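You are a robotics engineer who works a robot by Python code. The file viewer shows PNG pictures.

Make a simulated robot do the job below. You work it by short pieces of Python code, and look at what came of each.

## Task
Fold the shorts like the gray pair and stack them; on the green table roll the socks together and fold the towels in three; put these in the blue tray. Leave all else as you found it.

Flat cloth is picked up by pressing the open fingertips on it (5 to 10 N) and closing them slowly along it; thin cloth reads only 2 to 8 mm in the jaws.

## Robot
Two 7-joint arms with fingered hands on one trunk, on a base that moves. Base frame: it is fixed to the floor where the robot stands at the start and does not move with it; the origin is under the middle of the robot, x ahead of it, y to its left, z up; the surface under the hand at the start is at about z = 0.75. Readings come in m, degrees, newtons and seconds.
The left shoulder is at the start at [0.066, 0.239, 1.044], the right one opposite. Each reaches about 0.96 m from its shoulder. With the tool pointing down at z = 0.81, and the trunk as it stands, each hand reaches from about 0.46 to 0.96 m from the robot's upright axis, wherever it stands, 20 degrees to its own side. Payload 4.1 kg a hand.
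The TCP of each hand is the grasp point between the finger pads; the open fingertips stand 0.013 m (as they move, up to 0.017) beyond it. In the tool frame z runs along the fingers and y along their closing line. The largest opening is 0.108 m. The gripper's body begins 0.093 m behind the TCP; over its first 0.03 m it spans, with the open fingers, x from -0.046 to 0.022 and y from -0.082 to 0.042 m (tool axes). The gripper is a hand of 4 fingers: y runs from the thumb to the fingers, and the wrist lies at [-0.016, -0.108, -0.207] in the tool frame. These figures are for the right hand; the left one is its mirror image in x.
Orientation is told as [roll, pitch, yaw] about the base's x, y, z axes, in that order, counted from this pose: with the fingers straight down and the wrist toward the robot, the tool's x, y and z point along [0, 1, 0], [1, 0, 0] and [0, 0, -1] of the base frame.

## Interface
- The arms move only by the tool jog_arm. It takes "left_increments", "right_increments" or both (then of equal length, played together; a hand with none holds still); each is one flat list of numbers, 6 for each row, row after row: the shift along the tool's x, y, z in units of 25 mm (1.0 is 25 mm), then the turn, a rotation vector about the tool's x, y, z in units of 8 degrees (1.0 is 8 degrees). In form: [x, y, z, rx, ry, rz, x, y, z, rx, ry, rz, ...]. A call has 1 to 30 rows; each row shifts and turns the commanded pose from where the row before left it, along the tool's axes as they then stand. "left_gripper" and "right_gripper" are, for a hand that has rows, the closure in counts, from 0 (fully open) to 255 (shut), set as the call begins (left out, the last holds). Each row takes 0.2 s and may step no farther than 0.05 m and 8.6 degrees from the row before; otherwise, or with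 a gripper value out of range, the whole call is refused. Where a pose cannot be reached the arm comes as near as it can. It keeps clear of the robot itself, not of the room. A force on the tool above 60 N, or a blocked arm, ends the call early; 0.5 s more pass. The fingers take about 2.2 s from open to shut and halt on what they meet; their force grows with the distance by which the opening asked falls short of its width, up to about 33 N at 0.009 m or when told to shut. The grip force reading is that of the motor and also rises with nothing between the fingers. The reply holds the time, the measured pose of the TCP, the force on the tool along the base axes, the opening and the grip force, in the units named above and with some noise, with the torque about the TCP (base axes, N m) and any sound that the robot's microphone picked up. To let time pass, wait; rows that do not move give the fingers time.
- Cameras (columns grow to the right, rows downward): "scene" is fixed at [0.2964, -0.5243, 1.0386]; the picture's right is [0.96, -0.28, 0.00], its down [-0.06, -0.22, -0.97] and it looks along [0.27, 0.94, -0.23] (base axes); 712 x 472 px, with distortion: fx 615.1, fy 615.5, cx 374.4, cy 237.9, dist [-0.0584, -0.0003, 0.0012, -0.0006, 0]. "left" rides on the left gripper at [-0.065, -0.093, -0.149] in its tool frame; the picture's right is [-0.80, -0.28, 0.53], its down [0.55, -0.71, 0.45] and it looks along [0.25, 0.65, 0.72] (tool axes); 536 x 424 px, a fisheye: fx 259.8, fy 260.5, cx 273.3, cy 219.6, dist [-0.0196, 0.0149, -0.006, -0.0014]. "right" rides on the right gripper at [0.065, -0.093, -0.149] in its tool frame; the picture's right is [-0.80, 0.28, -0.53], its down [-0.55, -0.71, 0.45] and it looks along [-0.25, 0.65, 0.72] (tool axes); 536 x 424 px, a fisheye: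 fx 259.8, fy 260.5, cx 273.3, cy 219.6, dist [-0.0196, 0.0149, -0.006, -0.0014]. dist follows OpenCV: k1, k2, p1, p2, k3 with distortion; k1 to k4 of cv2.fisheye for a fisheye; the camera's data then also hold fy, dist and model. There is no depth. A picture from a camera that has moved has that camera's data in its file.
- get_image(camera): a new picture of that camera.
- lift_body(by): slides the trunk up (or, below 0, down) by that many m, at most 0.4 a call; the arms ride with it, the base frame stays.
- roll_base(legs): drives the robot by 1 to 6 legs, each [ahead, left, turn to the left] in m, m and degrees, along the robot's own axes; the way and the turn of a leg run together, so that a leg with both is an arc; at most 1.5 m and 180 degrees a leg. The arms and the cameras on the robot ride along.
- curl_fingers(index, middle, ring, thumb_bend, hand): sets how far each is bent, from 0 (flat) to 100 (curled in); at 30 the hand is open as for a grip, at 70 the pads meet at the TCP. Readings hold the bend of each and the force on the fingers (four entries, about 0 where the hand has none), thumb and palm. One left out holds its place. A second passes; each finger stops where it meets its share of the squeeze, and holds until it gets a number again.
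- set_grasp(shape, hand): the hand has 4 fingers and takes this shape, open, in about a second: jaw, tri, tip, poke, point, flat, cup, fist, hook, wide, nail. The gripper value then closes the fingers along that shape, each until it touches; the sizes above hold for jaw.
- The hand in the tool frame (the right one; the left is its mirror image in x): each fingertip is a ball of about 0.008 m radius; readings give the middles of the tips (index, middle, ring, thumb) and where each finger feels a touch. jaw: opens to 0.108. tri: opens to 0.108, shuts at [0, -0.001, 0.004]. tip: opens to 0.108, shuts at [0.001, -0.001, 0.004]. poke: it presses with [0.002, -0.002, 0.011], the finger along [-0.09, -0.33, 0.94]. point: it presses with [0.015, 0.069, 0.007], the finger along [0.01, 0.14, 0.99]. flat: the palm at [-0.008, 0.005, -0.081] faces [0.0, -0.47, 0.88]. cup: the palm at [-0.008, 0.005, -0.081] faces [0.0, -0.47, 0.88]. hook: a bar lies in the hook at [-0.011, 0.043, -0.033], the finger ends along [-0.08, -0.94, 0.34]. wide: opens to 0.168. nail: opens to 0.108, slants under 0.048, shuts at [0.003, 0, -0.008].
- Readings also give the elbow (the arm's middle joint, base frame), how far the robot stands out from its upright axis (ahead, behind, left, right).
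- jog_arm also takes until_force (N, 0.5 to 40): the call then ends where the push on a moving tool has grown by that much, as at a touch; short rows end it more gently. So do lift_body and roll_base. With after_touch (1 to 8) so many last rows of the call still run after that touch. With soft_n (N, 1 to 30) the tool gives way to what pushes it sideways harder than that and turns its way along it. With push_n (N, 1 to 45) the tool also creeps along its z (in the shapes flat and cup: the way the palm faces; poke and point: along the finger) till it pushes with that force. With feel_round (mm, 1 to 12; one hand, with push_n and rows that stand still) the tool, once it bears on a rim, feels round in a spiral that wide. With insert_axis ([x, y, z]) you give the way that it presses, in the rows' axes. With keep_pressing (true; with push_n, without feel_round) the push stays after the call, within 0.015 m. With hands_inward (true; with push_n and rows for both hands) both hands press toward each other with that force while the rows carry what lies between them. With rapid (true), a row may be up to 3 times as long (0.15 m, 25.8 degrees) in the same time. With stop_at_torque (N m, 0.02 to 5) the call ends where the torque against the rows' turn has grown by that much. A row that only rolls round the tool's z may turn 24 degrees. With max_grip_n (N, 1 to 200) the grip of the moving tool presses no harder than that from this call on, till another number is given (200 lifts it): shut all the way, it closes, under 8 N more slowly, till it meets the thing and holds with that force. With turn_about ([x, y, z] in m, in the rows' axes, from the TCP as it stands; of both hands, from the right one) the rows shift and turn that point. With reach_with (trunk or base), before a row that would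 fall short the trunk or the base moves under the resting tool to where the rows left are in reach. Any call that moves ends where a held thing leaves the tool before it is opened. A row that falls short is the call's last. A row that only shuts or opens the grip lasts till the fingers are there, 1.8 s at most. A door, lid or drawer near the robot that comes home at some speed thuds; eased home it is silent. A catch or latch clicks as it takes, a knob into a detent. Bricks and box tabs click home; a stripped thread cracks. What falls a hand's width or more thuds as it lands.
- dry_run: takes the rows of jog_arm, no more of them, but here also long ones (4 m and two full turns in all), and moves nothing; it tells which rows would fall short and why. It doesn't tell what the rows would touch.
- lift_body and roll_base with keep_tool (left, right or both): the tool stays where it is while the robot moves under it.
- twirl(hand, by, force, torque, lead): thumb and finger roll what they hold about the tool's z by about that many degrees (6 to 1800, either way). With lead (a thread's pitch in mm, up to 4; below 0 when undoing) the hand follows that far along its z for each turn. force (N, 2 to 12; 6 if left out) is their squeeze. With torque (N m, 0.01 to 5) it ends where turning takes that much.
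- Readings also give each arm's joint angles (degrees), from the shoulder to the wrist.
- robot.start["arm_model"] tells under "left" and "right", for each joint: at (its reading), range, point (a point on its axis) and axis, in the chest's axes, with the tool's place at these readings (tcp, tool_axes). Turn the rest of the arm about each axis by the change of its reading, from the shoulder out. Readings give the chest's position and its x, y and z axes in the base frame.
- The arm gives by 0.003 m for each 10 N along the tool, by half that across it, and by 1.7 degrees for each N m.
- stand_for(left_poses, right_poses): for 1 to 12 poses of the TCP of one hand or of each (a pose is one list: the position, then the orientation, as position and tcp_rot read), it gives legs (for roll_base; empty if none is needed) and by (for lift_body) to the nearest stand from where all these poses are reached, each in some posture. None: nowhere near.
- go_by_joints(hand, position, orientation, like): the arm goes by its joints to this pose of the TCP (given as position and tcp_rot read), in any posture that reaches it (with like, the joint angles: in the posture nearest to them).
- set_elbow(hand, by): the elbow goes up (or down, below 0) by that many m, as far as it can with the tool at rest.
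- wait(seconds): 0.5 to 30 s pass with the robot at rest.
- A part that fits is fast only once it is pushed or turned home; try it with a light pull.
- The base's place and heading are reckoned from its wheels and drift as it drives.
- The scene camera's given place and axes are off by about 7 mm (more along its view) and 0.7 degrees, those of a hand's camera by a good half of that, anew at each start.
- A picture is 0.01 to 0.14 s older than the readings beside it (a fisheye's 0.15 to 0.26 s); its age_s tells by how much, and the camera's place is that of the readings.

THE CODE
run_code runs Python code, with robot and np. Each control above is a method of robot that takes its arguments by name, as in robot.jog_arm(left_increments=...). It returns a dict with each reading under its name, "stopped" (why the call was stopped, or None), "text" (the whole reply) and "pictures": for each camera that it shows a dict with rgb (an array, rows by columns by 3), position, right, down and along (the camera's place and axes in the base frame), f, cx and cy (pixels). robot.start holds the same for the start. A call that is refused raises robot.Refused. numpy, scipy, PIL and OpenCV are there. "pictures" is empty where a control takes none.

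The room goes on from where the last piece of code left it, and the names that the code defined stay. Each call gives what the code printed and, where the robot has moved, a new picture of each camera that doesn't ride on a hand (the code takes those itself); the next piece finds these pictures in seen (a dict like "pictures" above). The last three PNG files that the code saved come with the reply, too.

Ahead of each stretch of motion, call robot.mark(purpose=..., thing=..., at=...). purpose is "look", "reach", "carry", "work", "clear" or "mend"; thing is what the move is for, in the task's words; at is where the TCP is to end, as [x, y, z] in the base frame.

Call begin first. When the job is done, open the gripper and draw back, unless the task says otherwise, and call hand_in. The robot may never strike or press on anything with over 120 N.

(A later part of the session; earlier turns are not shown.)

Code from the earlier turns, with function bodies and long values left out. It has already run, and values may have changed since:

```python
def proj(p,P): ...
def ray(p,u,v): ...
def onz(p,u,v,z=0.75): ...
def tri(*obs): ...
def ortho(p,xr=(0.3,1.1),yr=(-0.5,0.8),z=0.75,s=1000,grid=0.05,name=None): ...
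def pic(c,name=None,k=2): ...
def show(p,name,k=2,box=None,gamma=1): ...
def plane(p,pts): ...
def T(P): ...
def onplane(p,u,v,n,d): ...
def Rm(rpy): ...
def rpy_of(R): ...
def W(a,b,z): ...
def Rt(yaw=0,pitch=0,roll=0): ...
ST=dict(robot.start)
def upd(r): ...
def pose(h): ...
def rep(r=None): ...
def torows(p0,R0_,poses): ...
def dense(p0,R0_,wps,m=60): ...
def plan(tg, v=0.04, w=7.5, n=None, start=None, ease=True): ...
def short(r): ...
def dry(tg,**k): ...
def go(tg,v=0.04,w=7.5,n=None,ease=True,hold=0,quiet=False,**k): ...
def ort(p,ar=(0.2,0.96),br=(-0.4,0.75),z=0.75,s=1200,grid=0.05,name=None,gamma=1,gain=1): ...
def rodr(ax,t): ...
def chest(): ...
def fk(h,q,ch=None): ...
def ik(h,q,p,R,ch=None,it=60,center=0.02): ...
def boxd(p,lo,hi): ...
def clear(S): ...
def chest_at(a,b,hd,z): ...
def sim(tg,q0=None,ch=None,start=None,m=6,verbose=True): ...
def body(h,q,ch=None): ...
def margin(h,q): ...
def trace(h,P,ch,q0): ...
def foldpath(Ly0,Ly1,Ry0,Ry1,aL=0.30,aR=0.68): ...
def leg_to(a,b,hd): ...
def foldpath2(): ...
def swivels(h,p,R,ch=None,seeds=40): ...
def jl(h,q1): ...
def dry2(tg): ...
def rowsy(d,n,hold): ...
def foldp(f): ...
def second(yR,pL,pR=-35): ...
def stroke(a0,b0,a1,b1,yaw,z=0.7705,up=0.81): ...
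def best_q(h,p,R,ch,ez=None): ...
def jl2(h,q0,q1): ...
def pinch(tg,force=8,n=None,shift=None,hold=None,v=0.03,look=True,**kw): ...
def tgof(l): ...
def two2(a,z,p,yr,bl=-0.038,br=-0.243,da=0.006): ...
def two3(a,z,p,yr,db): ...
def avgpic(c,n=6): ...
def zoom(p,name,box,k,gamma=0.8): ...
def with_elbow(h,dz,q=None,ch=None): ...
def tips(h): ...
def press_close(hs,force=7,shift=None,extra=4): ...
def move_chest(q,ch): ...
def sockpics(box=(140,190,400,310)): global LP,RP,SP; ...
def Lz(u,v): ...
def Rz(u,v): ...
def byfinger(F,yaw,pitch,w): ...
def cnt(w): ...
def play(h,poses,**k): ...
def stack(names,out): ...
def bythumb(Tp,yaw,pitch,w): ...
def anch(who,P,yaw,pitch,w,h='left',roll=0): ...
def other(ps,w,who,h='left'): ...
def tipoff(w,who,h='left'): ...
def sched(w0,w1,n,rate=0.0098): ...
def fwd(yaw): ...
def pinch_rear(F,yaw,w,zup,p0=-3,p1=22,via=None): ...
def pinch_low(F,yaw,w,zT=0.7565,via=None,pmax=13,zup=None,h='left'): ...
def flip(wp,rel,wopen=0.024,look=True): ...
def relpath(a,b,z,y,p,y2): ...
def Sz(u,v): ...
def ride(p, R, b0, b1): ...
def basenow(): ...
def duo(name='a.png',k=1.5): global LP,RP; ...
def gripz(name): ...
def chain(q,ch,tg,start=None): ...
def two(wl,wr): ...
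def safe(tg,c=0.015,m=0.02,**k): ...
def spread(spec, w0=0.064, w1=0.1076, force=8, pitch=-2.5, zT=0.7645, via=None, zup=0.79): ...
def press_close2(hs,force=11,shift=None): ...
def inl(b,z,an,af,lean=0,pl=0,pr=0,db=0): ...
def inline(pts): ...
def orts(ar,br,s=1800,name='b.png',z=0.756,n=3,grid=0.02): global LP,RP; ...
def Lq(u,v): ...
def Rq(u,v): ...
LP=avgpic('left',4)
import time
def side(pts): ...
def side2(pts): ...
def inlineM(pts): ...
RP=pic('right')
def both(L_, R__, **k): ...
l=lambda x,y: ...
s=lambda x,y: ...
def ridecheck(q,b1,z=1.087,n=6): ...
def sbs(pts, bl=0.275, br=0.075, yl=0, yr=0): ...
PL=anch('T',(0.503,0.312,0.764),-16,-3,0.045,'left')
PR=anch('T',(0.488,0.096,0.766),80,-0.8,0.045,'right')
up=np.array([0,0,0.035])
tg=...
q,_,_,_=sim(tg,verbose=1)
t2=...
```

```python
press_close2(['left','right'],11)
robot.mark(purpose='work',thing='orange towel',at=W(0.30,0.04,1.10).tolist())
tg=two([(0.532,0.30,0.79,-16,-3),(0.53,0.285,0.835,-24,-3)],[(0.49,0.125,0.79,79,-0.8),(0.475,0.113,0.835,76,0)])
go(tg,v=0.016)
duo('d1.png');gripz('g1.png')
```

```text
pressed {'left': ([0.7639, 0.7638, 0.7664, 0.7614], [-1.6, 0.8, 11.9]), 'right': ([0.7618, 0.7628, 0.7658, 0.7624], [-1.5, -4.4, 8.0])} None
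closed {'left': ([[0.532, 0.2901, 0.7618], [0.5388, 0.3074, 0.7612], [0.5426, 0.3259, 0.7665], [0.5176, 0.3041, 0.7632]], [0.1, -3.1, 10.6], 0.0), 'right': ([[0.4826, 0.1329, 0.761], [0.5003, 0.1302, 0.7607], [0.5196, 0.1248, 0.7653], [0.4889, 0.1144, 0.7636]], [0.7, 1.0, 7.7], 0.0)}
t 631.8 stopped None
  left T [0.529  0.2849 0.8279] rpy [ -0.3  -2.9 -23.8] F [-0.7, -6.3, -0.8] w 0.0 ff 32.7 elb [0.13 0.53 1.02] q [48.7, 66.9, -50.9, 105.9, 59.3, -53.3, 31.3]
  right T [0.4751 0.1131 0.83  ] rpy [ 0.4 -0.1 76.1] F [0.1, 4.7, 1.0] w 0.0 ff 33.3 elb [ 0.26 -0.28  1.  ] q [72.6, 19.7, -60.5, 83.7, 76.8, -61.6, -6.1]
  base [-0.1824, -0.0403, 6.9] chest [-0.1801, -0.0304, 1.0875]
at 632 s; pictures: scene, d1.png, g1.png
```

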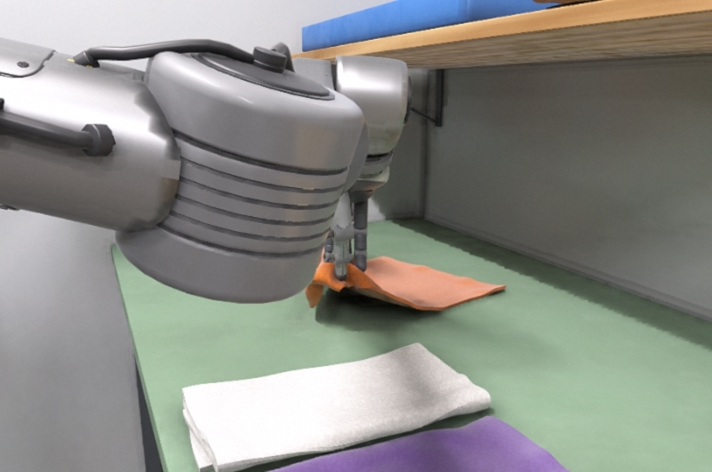

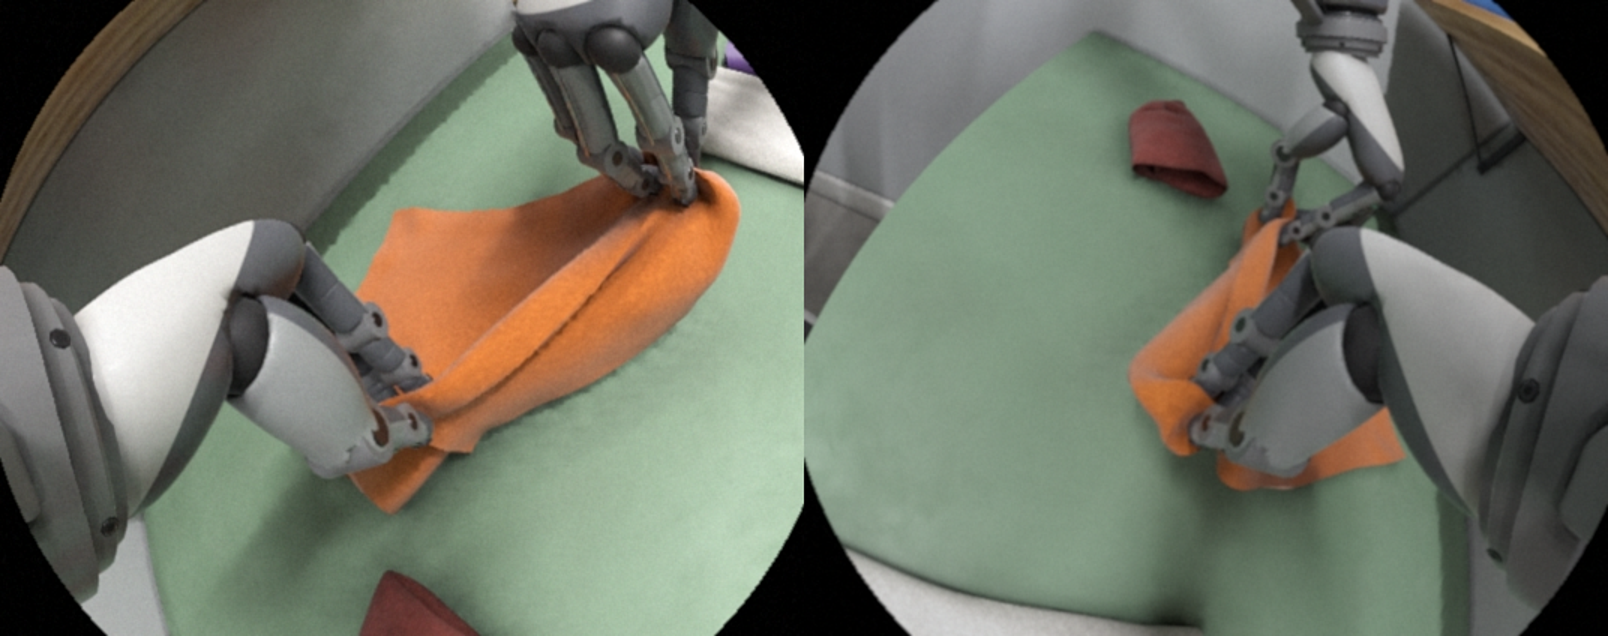

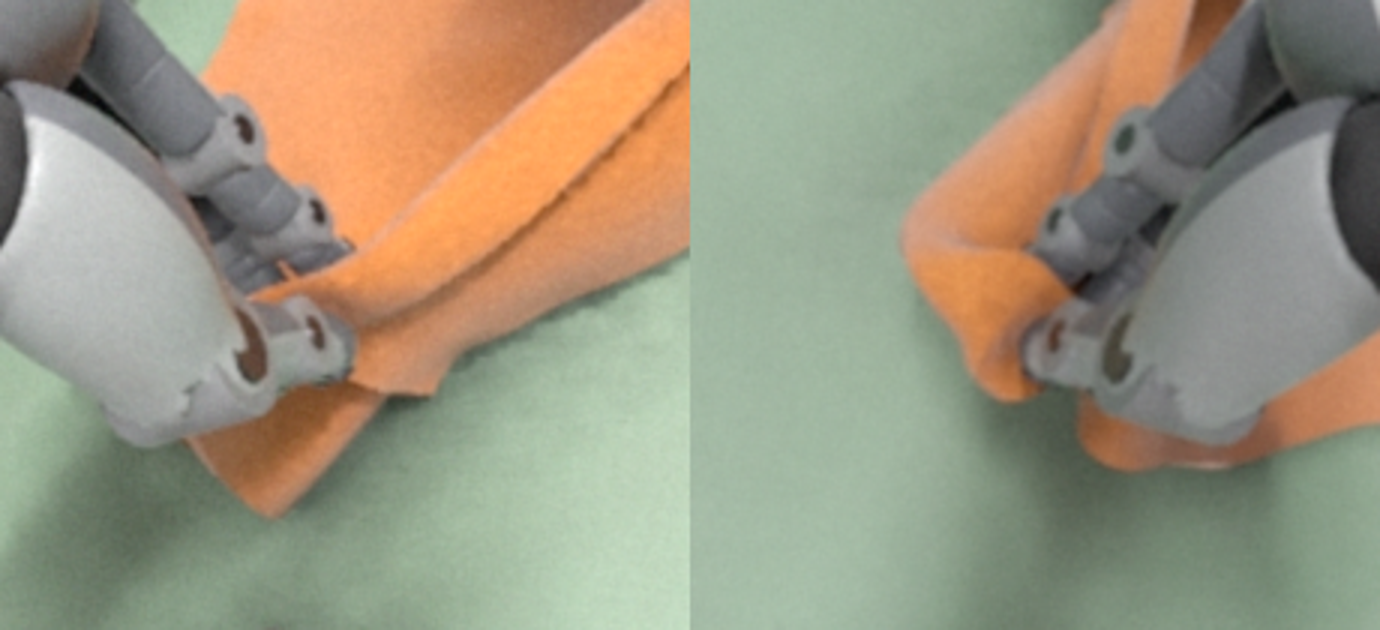

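```python
def pair(pts):
    # (a,b,z,heading from right to left hand,dist,yawL,yawR,pitchL)
    l=[];r=[]
    for a,b,z,hd,d,yl,yr,pl in pts:
        u=np.array([np.cos(np.radians(hd)),np.sin(np.radians(hd))])*d/2
        l.append((a+u[0],b+u[1],z,yl,pl));r.append((a-u[0],b-u[1],z,yr,0))
    return two(l,r)
tg=pair([(0.49,0.19,0.87,66,0.168,-30,73,-4),(0.455,0.16,0.95,48,0.167,-46,66,-5),(0.41,0.10,1.05,22,0.167,-66,57,-5),(0.39,0.06,1.125,5,0.167,-78,52,-5)])
if safe(tg,verbose=2):
    go(tg,v=0.025,hold=2)
    time.sleep(0.8)
    duo('d1.png')
```

```text
0 {'left': ([49, 67, -51, 106, 59, -53, 31], [0.14, 0.53, 1.02]), 'right': ([73, 20, -61, 84, 77, -61, -6], [0.26, -0.28, 1.0])}
1 {'left': ([53, 68, -50, 107, 67, -54, 25], [0.14, 0.53, 1.04]), 'right': ([75, 22, -61, 90, 75, -63, 3], [0.27, -0.29, 1.02])}
2 {'left': ([62, 69, -48, 107, 85, -58, 7], [0.16, 0.52, 1.08]), 'right': ([79, 29, -59, 107, 73, -69, 24], [0.27, -0.32, 1.07])}
3 {'left': ([75, 61, -45, 101, 101, -70, -6], [0.21, 0.47, 1.13]), 'right': ([89, 38, -55, 121, 78, -76, 44], [0.26, -0.36, 1.15])}
4 {'left': ([86, 53, -43, 93, 109, -78, -13], [0.25, 0.41, 1.17]), 'right': ([99, 43, -54, 122, 87, -78, 51], [0.24, -0.37, 1.22])}
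err {'left': np.float64(0.0), 'right': np.float64(0.0)} clear {'left': (np.float64(0.045), 'palm-shelf', 2.3), 'right': (np.float64(0.091), 'wrist-shelf', 0.0)} mutual (np.float64(0.063), 'cam/palm', 4.0)
t 636.5 stopped None
  left T [0.4726 0.0676 1.1251] rpy [ -0.2  -4.7 -77.7] F [-1.1, -0.9, 0.7] w 0.0 ff 32.7 elb [0.25 0.41 1.16] q [84.8, 52.5, -41.4, 93.2, 107.6, -80.1, -11.6]
  right T [0.3062 0.052  1.1249] rpy [-0.2  0.1 51.9] F [2.1, -1.6, -1.0] w 0.0 ff 33.0 elb [ 0.26 -0.35  1.18] q [92.3, 37.0, -44.1, 122.5, 83.8, -88.3, 51.0]
  base [-0.1824, -0.0403, 6.9] chest [-0.18, -0.0317, 1.0863]
at 638 s; pictures: scene, d1.png
```

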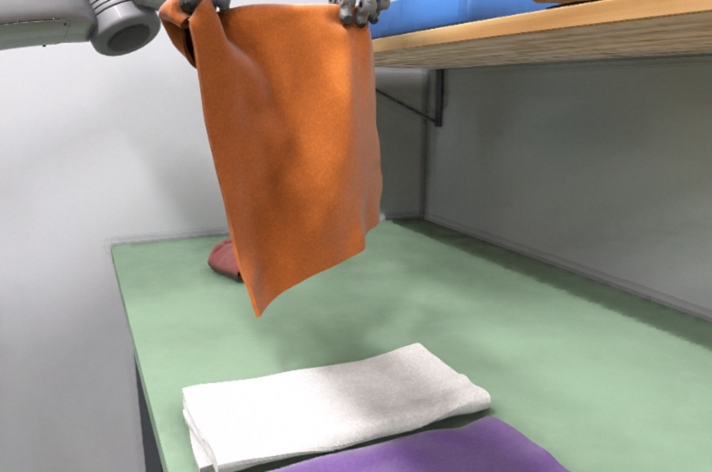

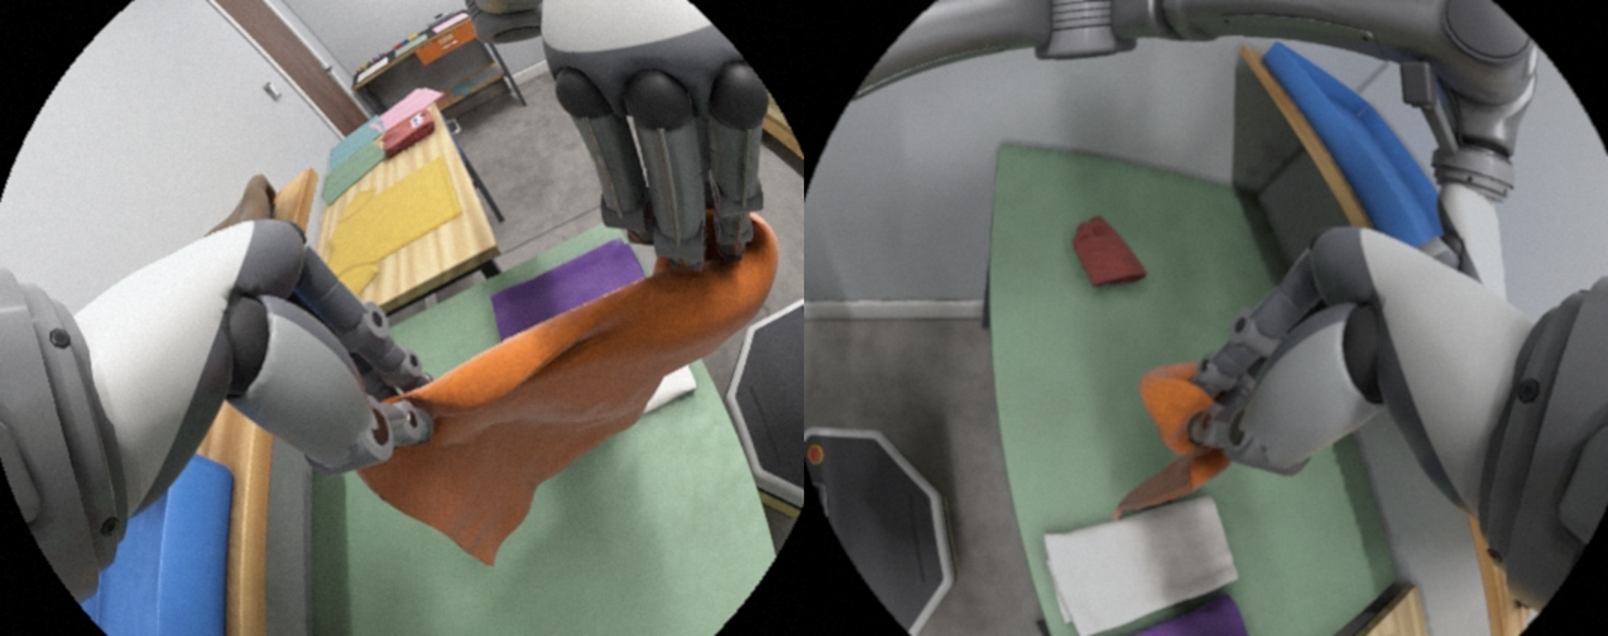

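```python
S=pic('scene')
for nm,obs in [('near',[(S,258,317),(RP,(1117-804)/1.5,516/1.5)]),('far',[(S,381,222),(LP,492/1.5,565/1.5)]),('mid',[(S,365,249),(LP,534/1.5,487/1.5)])]:
    X,e=tri(*obs);print(nm,np.round(T(X),4),e)
zoom(S,'z3.png',(140,0,420,330),3,1.0)
```

```text
near [0.3491 0.0012 0.8244] [array([ 0.3, -0.1]), array([-0.2,  0. ])]
far [0.5439 0.1292 0.878 ] [array([-1.2,  0.5]), array([-1. , -0.2])]
mid [0.4887 0.055  0.8658] [array([-0.5,  0.2]), array([-0.3, -0. ])]
at 638 s; pictures: z3.png
```

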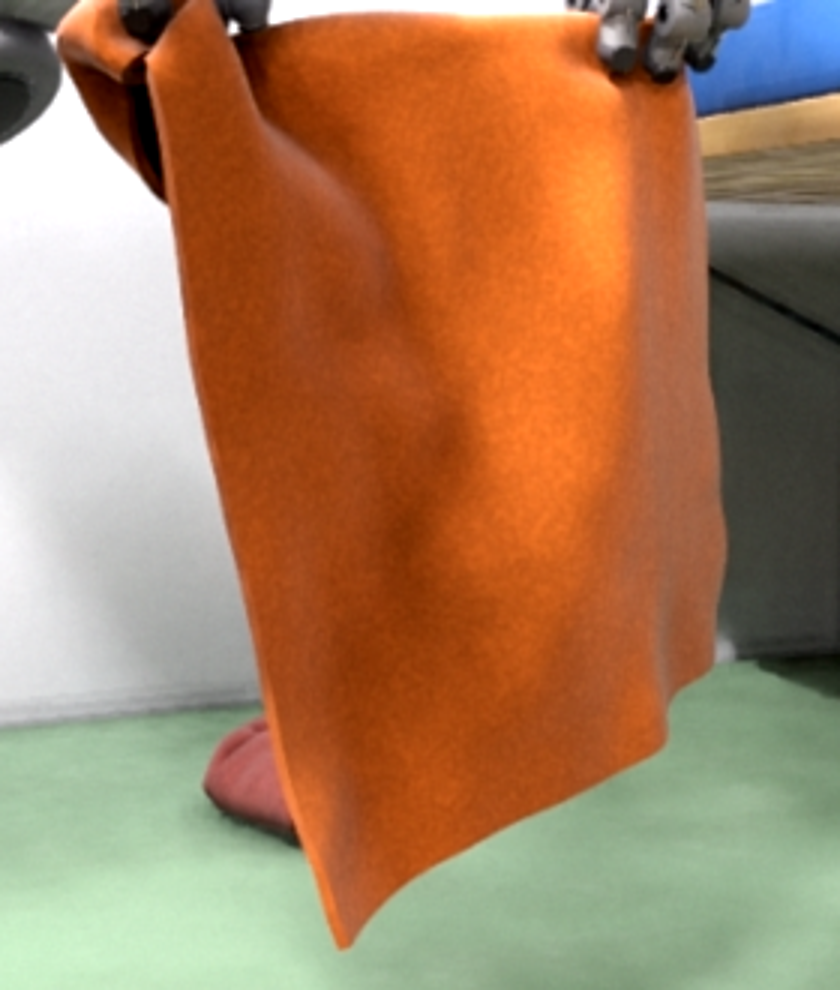

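```python
def pair2(pts,d=0.163):
    l=[];r=[]
    for a,b,zl,zr,hd,yl,yr in pts:
        u=np.array([np.cos(np.radians(hd)),np.sin(np.radians(hd))])*np.sqrt(d*d-(zl-zr)**2)/2
        l.append((a+u[0],b+u[1],zl,yl,-4));r.append((a-u[0],b-u[1],zr,yr,0))
    return two(l,r)
tg=pair2([(0.39,0.045,1.085,1.10,-5,-86,46),(0.39,0.03,1.05,1.078,-12,-92,42)],0.167)
t2=pair2([(0.39,0.055,1.018,1.046,-12,-92,42),(0.39,0.115,0.982,1.008,-12,-92,44),(0.39,0.19,0.92,0.94,-11,-91,46),(0.39,0.26,0.865,0.878,-9,-89,48),(0.39,0.30,0.835,0.84,-8,-88,50)],0.166)
q,_,_,_=sim(tg);sim(t2,q0=q,verbose=2)
if safe(tg,verbose=0):
    go(tg,v=0.02,hold=2)
    time.sleep(0.6)
    duo('d1.png')
```

```text
err {'left': np.float64(0.0), 'right': np.float64(0.0)} clear {'left': (np.float64(0.077), 'wrist-tray', 2.0), 'right': (np.float64(0.225), 'fing-shelf', 2.0)} mutual (np.float64(0.043), 'cam/palm', 2.0)
0 {'left': ([82, 45, -46, 89, 109, -79, -26], [0.27, 0.37, 1.13]), 'right': ([99, 44, -62, 128, 79, -77, 65], [0.24, -0.37, 1.22])}
1 {'left': ([78, 47, -46, 92, 109, -77, -28], [0.26, 0.39, 1.11]), 'right': ([99, 41, -68, 127, 74, -73, 69], [0.25, -0.35, 1.21])}
2 {'left': ([72, 53, -45, 94, 111, -77, -34], [0.24, 0.43, 1.09]), 'right': ([100, 32, -73, 122, 68, -70, 72], [0.26, -0.3, 1.2])}
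3 {'left': ([63, 59, -43, 95, 111, -76, -43], [0.2, 0.48, 1.06]), 'right': ([98, 20, -80, 113, 59, -67, 74], [0.28, -0.23, 1.16])}
4 {'left': ([55, 62, -41, 91, 112, -75, -52], [0.17, 0.5, 1.04]), 'right': ([95, 8, -84, 101, 54, -63, 73], [0.27, -0.16, 1.12])}
5 {'left': ([51, 63, -40, 88, 112, -76, -58], [0.16, 0.51, 1.02]), 'right': ([93, 2, -87, 92, 52, -59, 70], [0.26, -0.12, 1.09])}
err {'left': np.float64(0.0), 'right': np.float64(0.0)} clear {'left': (np.float64(0.051), 'wrist-shelf', 2.3), 'right': (np.float64(0.139), 'palm-table', 5.0)} mutual (np.float64(0.043), 'cam/palm', 1.3)
t 640.4 stopped None
  left T [0.471  0.0123 1.05  ] rpy [  0.1  -4.1 -92.1] F [-1.8, -1.9, -0.2] w 0.0 ff 32.9 elb [0.27 0.37 1.12] q [81.4, 44.2, -44.1, 90.1, 108.2, -79.5, -25.0]
  right T [0.3093 0.0472 1.078 ] rpy [-0.1  0.3 41.9] F [0.5, -1.5, 0.7] w 0.0 ff 33.3 elb [ 0.26 -0.35  1.15] q [89.3, 36.9, -49.4, 127.5, 75.4, -90.1, 63.0]
  base [-0.1824, -0.0403, 6.9] chest [-0.1799, -0.0319, 1.0863]
at 641 s; pictures: scene, d1.png
```

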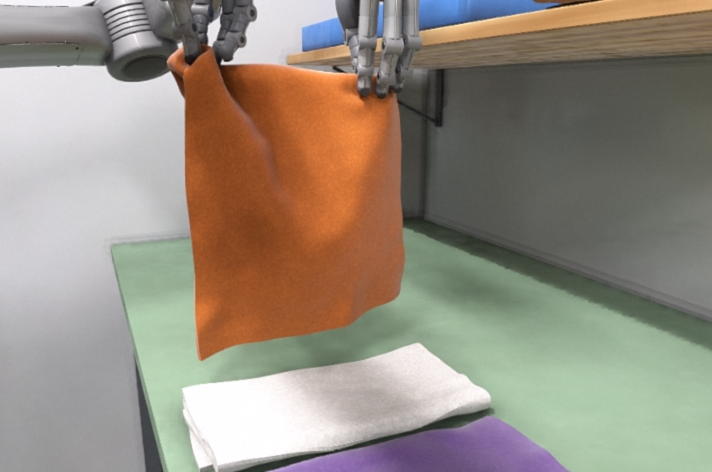

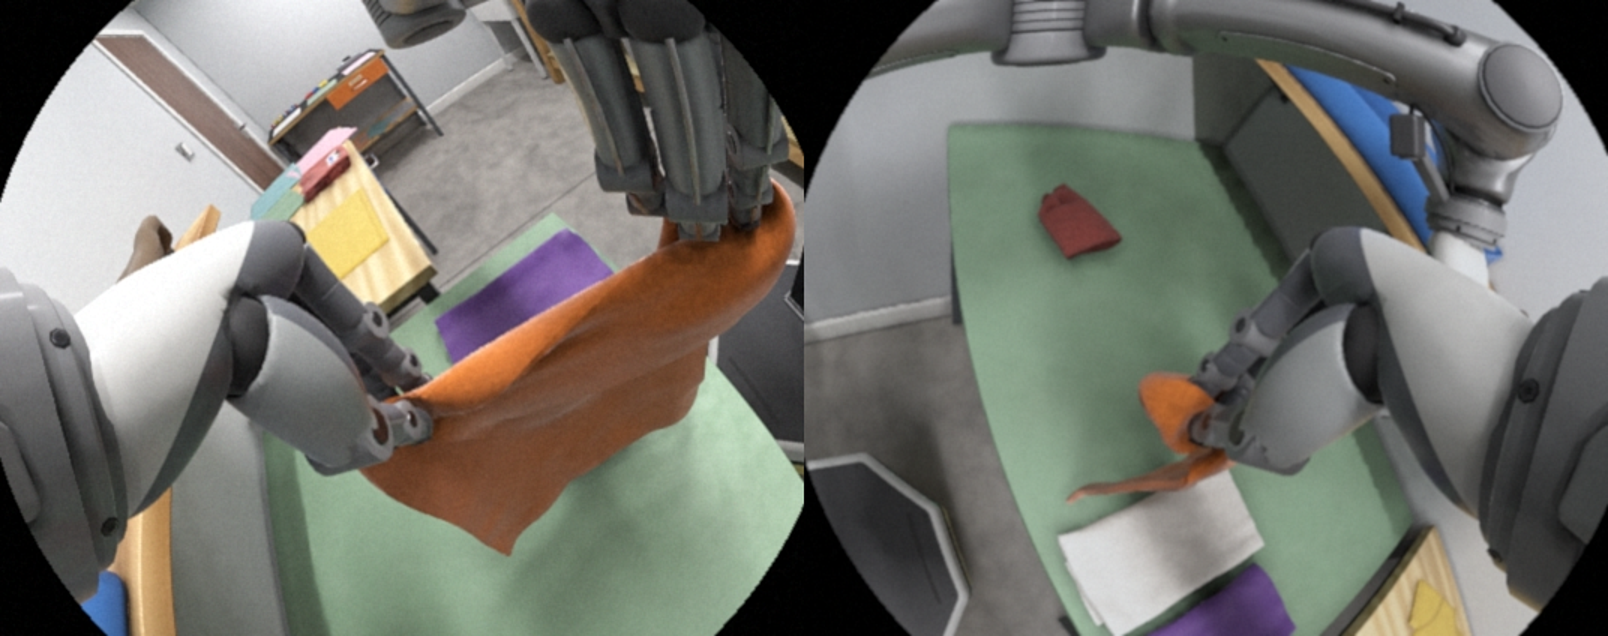

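```python
S=pic('scene')
for nm,obs in [('near',[(S,200,360),(RP,(1067-804)/1.5,501/1.5)]),('far',[(S,398,296),(LP,511/1.5,555/1.5)]),('mid',[(S,350,323),(LP,568/1.5,482/1.5)])]:
    X,e=tri(*obs);print(nm,np.round(T(X),4),e)
```

```text
near [0.2929 0.0265 0.7783] [array([-0.7,  0.3]), array([ 0.4, -0.1])]
far [0.5333 0.0568 0.8028] [array([-0.,  0.]), array([ 0., -0.])]
mid [0.4515 0.0152 0.796 ] [array([-1.4,  0.3]), array([-1. ,  0.2])]
at 642 s; pictures: none, as the robot has not moved
```

```python
t2=pair2([(0.39,0.05,1.014,1.053,-12,-92,42),(0.39,0.11,0.978,1.014,-12,-92,44),(0.39,0.19,0.918,0.945,-11,-91,46),(0.39,0.26,0.865,0.88,-10,-90,48),(0.39,0.30,0.835,0.84,-10,-90,50)],0.166)
if safe(t2):
    robot.mark(purpose='work',thing='orange towel',at=W(0.31,0.31,0.84).tolist())
    go(t2,v=0.024)
    duo('d1.png');orts((0.22,0.60),(-0.04,0.42),1900,'o1.png',0.756)
```

```text
err {'left': np.float64(0.0), 'right': np.float64(0.0)} clear {'left': (np.float64(0.051), 'wrist-shelf', 2.5), 'right': (np.float64(0.139), 'palm-table', 5.0)} mutual (np.float64(0.039), 'cam/palm', 1.0)
t 645.6 stopped None
  left T [0.4733 0.2869 0.8351] rpy [  0.3  -4.  -90.4] F [-0.6, -1.5, -0.5] w 0.0 ff 33.7 elb [0.16 0.51 1.02] q [51.8, 62.7, -39.4, 88.0, 112.1, -77.5, -58.9]
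  right T [0.3093 0.3158 0.8404] rpy [-0.1 -0.2 49.7] F [2.0, -0.8, 0.1] w 0.0 ff 33.3 elb [ 0.25 -0.12  1.02] q [82.8, -1.4, -76.7, 91.5, 45.4, -69.4, 61.7]
  base [-0.1824, -0.0403, 6.9] chest [-0.1806, -0.0296, 1.0873]
at 646 s; pictures: scene, d1.png, o1.png
```

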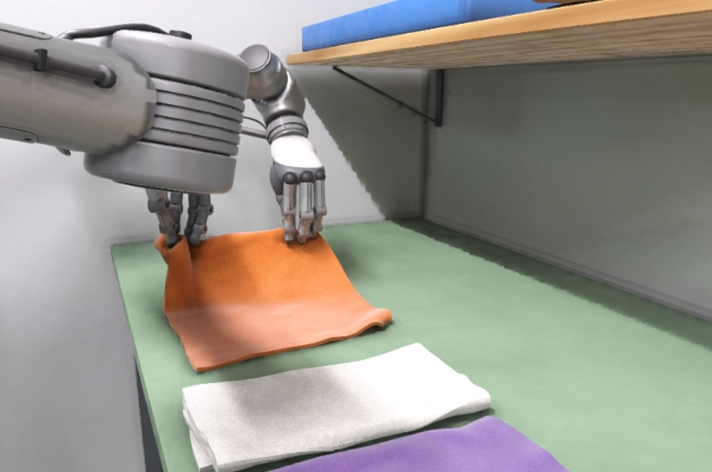

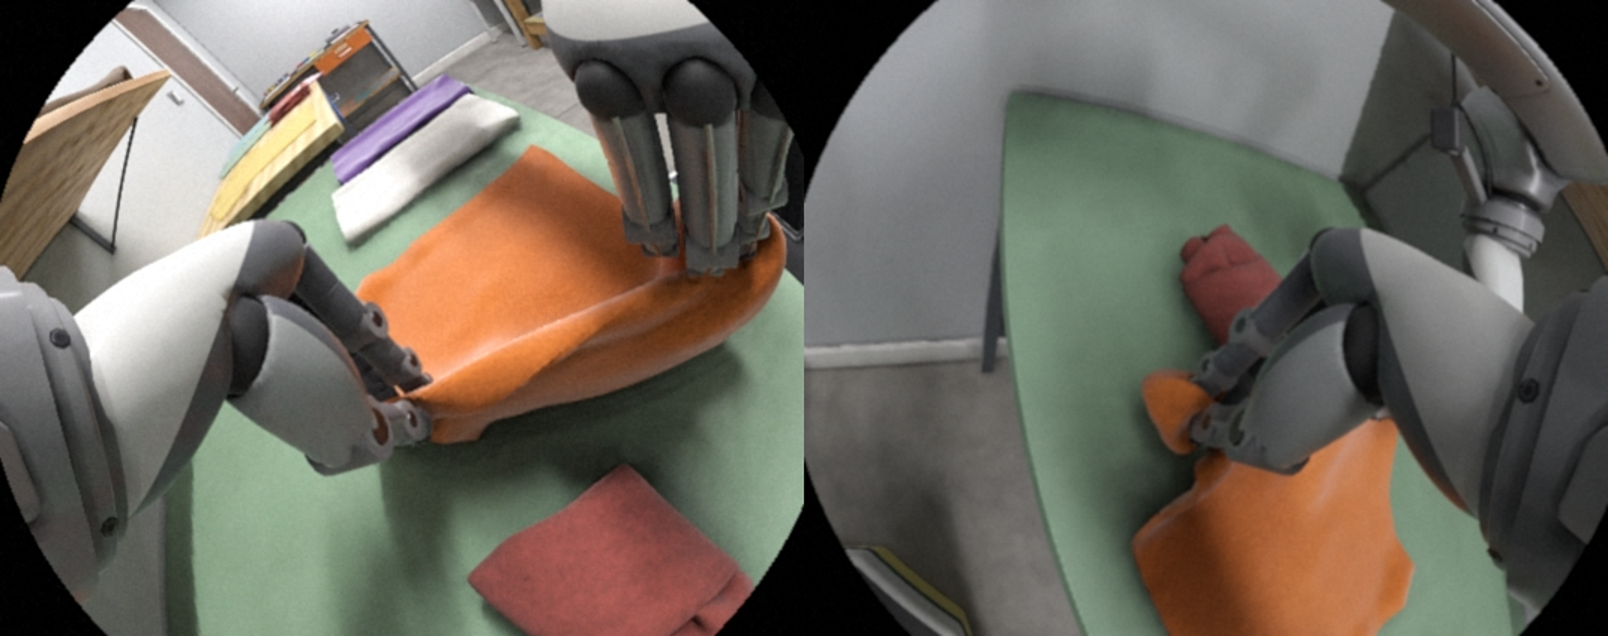

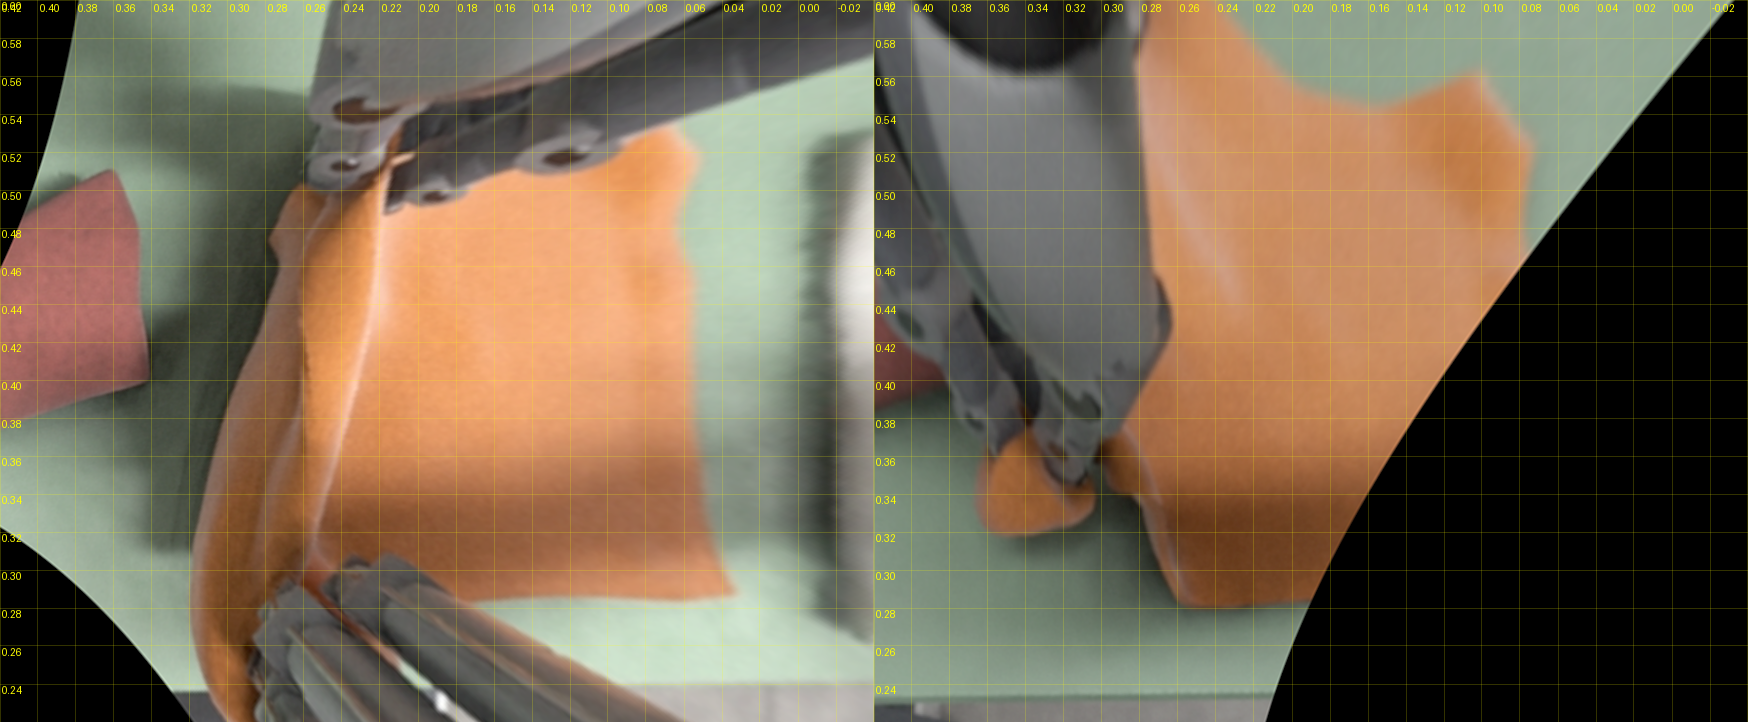

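```python
S=avgpic('scene');zoom(S,'z3.png',(310,280,410,350),12,0.9)
```

```text
at 646 s; pictures: z3.png
```

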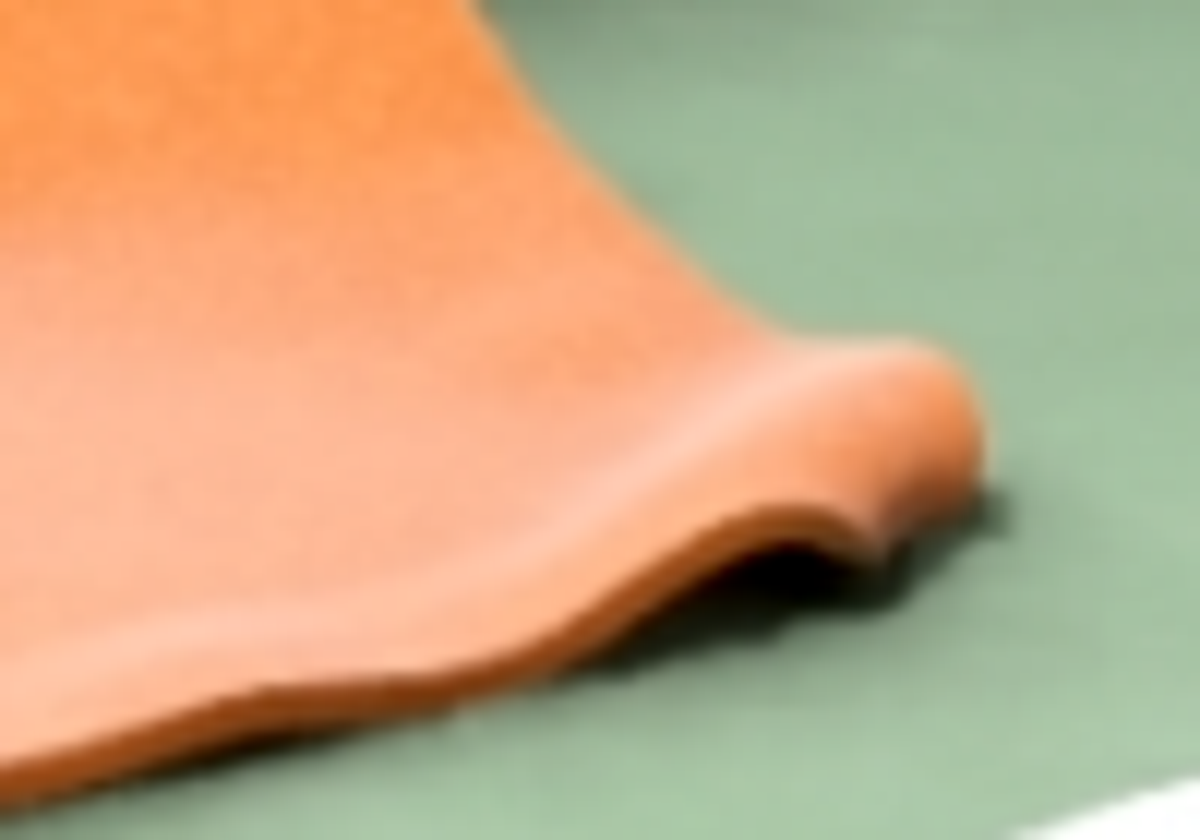

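```python
tg=two([(0.472,0.315,0.836,-86,-4),(0.468,0.345,0.838,-82,-4)],[(0.308,0.328,0.84,52,0),(0.304,0.34,0.84,55,0)])
if safe(tg):
    go(tg,v=0.014)
    S=avgpic('scene');zoom(S,'z3.png',(280,260,410,350),9,0.9)
```

```text
err {'left': np.float64(0.0), 'right': np.float64(0.0)} clear {'left': (np.float64(0.071), 'wrist-shelf', 0.0), 'right': (np.float64(0.139), 'palm-table', 1.0)} mutual (np.float64(0.051), 'cam/palm', 0.0)
t 648.1 stopped None
  left T [0.4685 0.3455 0.8381] rpy [ -0.1  -3.8 -82.3] F [-0.1, -0.6, 1.0] w 0.0 ff 32.6 elb [0.13 0.54 1.03] q [48.4, 68.3, -37.2, 87.5, 113.5, -75.4, -57.5]
  right T [0.3043 0.34   0.8403] rpy [ 0.3  0.  55.3] F [1.2, -2.2, -0.7] w 0.0 ff 33.2 elb [ 0.25 -0.1   1.08] q [93.1, -1.4, -84.5, 87.9, 54.6, -56.5, 62.8]
  base [-0.1824, -0.0403, 6.9] chest [-0.1807, -0.0294, 1.0859]
at 648 s; pictures: scene, z3.png
```

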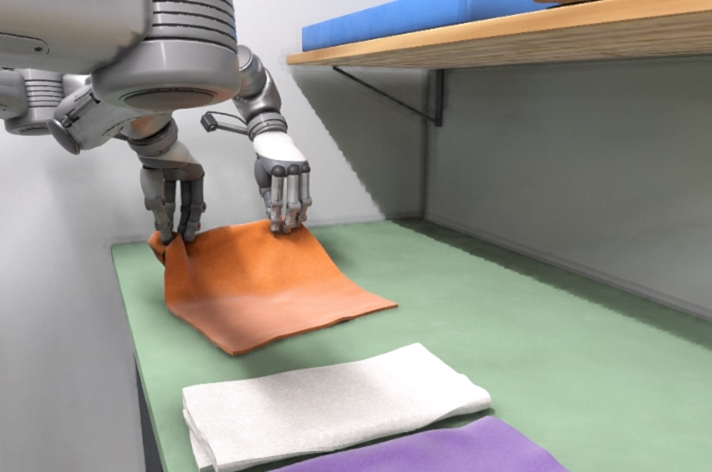

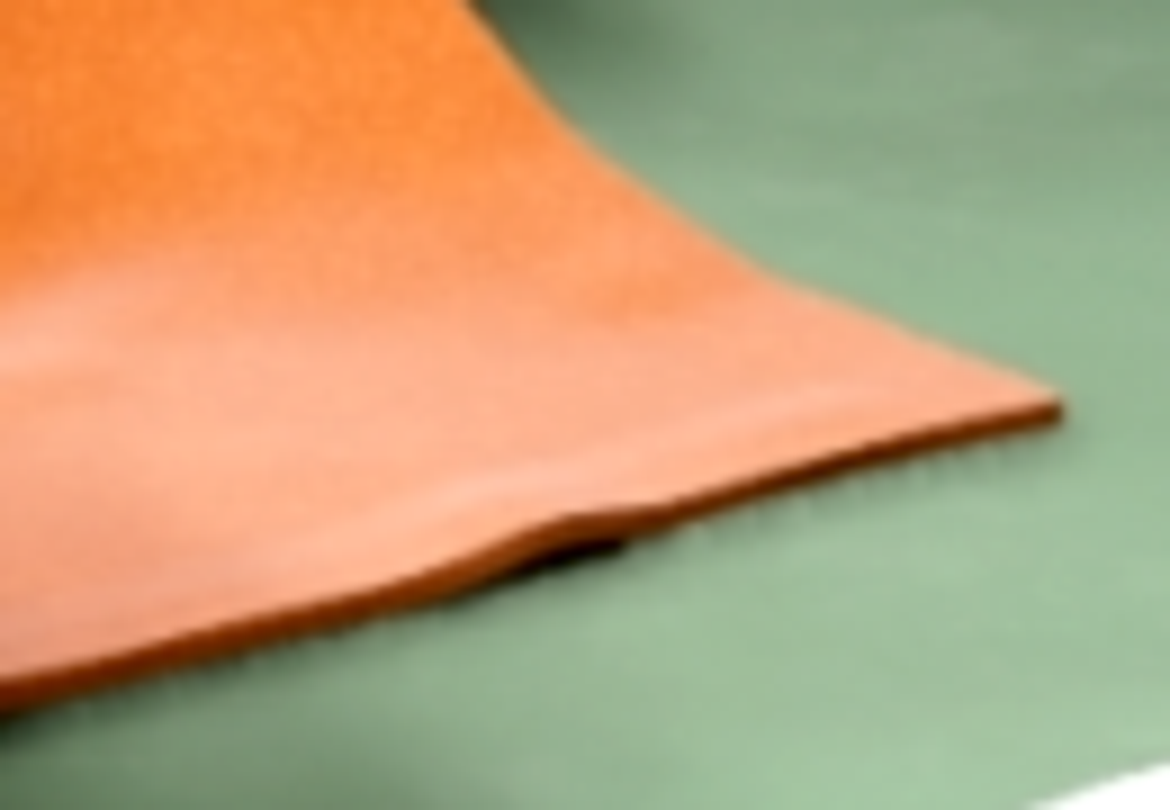

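```python
tg=two([(0.468,0.322,0.815,-84,-4),(0.468,0.303,0.778,-86,-4)],[(0.305,0.332,0.815,57,0),(0.305,0.322,0.78,58,0)])
if safe(tg):
    go(tg,v=0.016,quiet=True)
    robot.mark(purpose='reach',thing='orange towel',at=W(0.36,0.10,0.765).tolist())
    seq=[(0,0.778),(0.002,0.778),(0.005,0.779),(0.008,0.784),(0.01,0.796),(0.012,0.812)]
    both([(0.468,0.303-d,z,-86,-4) for d,z in seq],[(0.305,0.322-d*0.3,z+0.002,58,0) for d,z in seq],left_gripper=cnt(0.045),right_gripper=cnt(0.045))
    tg=two([(0.485,0.26,0.835,-82,-2),(0.52,0.19,0.825,-76,-1)],[(0.315,0.26,0.838,72,0),(0.335,0.12,0.825,98,-1)])
    if safe(tg): go(tg,v=0.035)
    duo('d1.png');orts((0.26,0.64),(0.0,0.42),2000,'o1.png',0.756)
```

```text
err {'left': np.float64(0.0), 'right': np.float64(0.0)} clear {'left': (np.float64(0.079), 'palm-table', 2.0), 'right': (np.float64(0.079), 'palm-table', 2.0)} mutual (np.float64(0.051), 'cam/palm', 2.0)
err {'left': np.float64(0.0), 'right': np.float64(0.0)} clear {'left': (np.float64(0.055), 'wrist-shelf', 2.0), 'right': (np.float64(0.115), 'palm-table', 0.0)} mutual (np.float64(0.047), 'cam/palm', 0.0)
t 653.8 stopped None
  left T [0.5196 0.1909 0.8249] rpy [ -0.3  -1.1 -76.3] F [0.2, -0.3, 0.3] w 0.0452 ff 0.0 elb [0.2  0.47 1.01] q [58.0, 54.5, -47.4, 89.5, 98.1, -66.5, -35.4]
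  right T [0.3351 0.1201 0.825 ] rpy [-0.1 -1.  97.9] F [-2.0, -1.0, 1.5] w 0.046 ff 0.1 elb [ 0.27 -0.31  1.12] q [88.7, 30.3, -86.2, 106.7, 94.8, -38.9, -10.2]
  base [-0.1824, -0.0403, 6.9] chest [-0.1799, -0.0309, 1.0861]
at 654 s; pictures: scene, d1.png, o1.png
```

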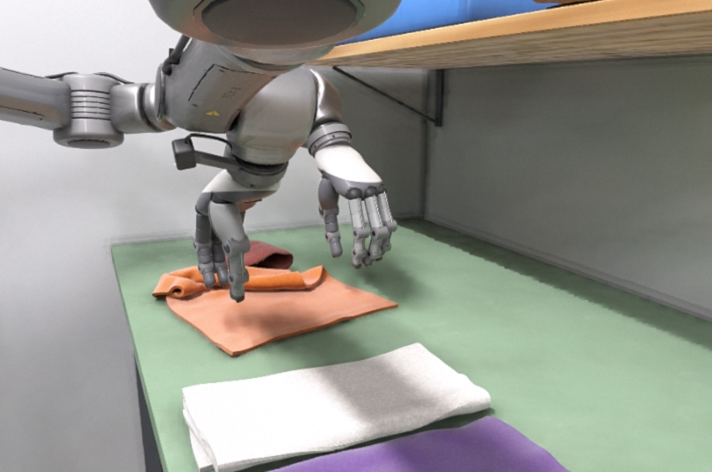

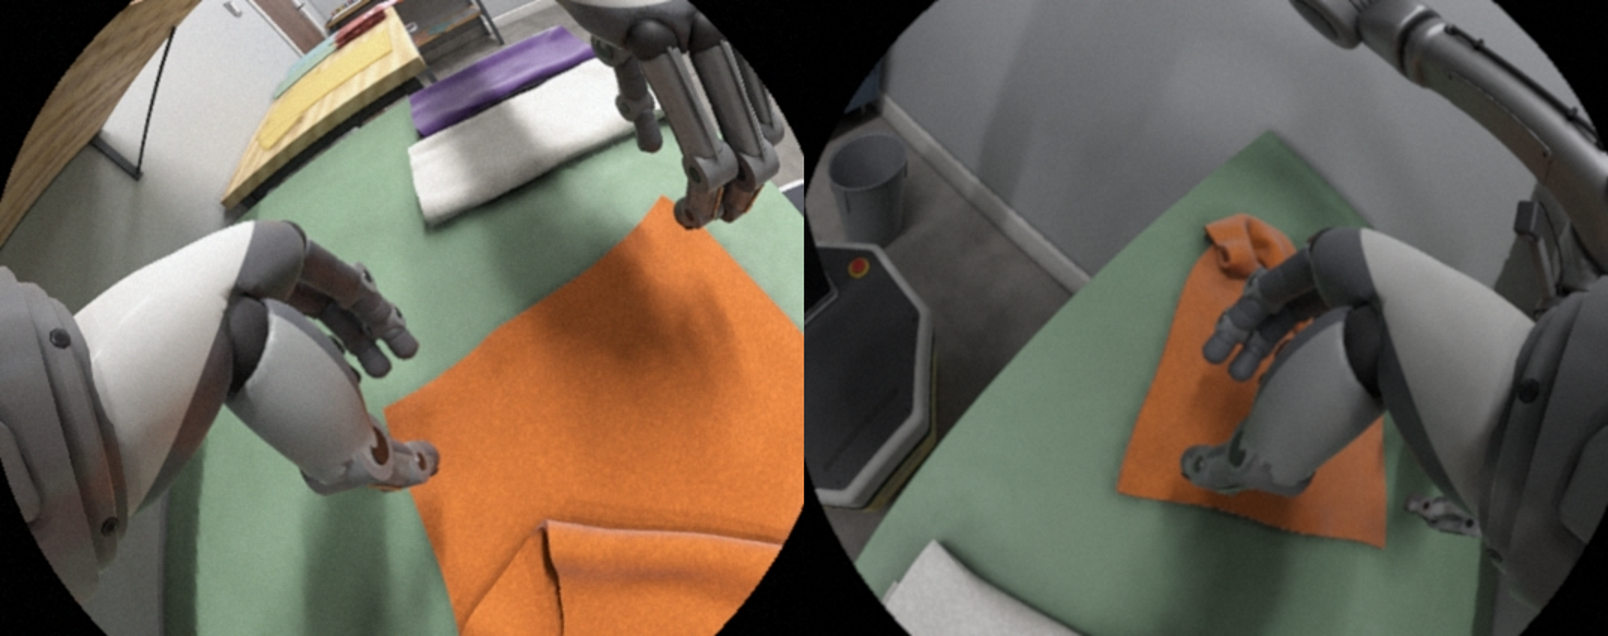

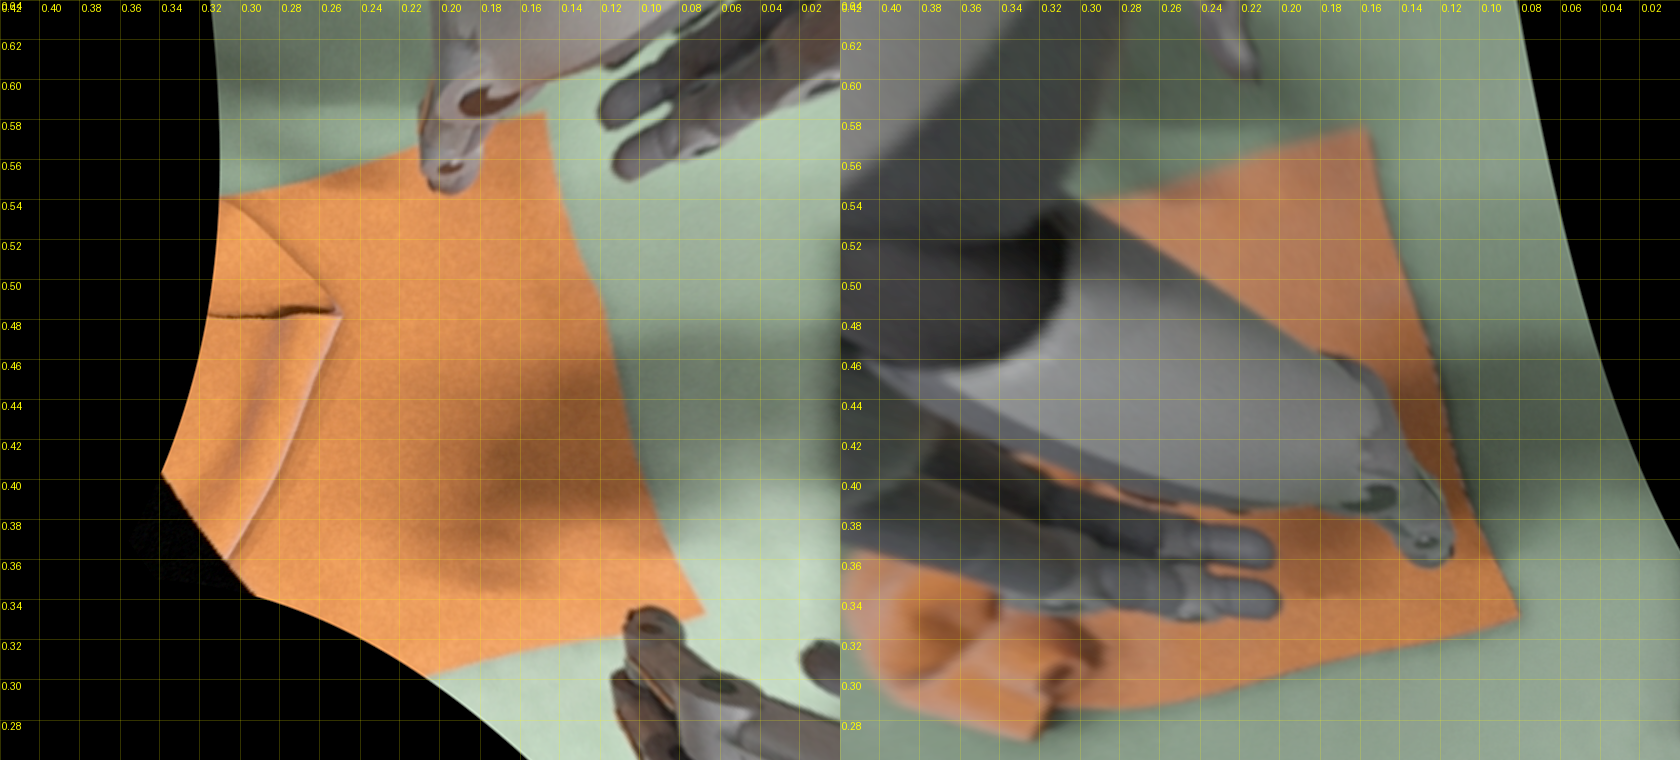

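```python
PL=anch('F',(0.5565,0.153,0.7622),-76,-0.8,0.045,'left');PR=anch('T',(0.3475,0.0935,0.7622),104,-1.0,0.045,'right');print(T(PL[0]),T(PR[0]))
up=np.array([0,0,0.025])
tg={'left':[(PL[0]+up,PL[1]),PL],'right':[(PR[0]+up,PR[1]),PR]}
if safe(tg):
    go(tg,v=0.02,quiet=True)
    duo('d0.png');gripz('g0.png')
    print({h:np.round(tips(h),4) for h in ['left','right']},ST['left_wrist_force'],ST['right_wrist_force'])
```

```text
[0.54913962 0.18252089 0.76557553] [0.33779933 0.12271106 0.76573616]
err {'left': np.float64(0.0), 'right': np.float64(0.0)} clear {'left': (np.float64(0.055), 'wrist-shelf', 0.2), 'right': (np.float64(0.065), 'palm-table', 2.0)} mutual (np.float64(0.108), 'cam/palm', 0.0)
{'left': array([[0.5479, 0.1503, 0.762 ],
       [0.5663, 0.1556, 0.7623],
       [0.5838, 0.1583, 0.7668],
       [0.545 , 0.2124, 0.7633]]), 'right': array([[0.3216, 0.1498, 0.7624],
       [0.3393, 0.1546, 0.7623],
       [0.3566, 0.1598, 0.7667],
       [0.3468, 0.0937, 0.7621]])} [1.2, -0.8, 1.7] [-0.3, -2.3, 4.7]
at 655 s; pictures: scene, d0.png, g0.png
```

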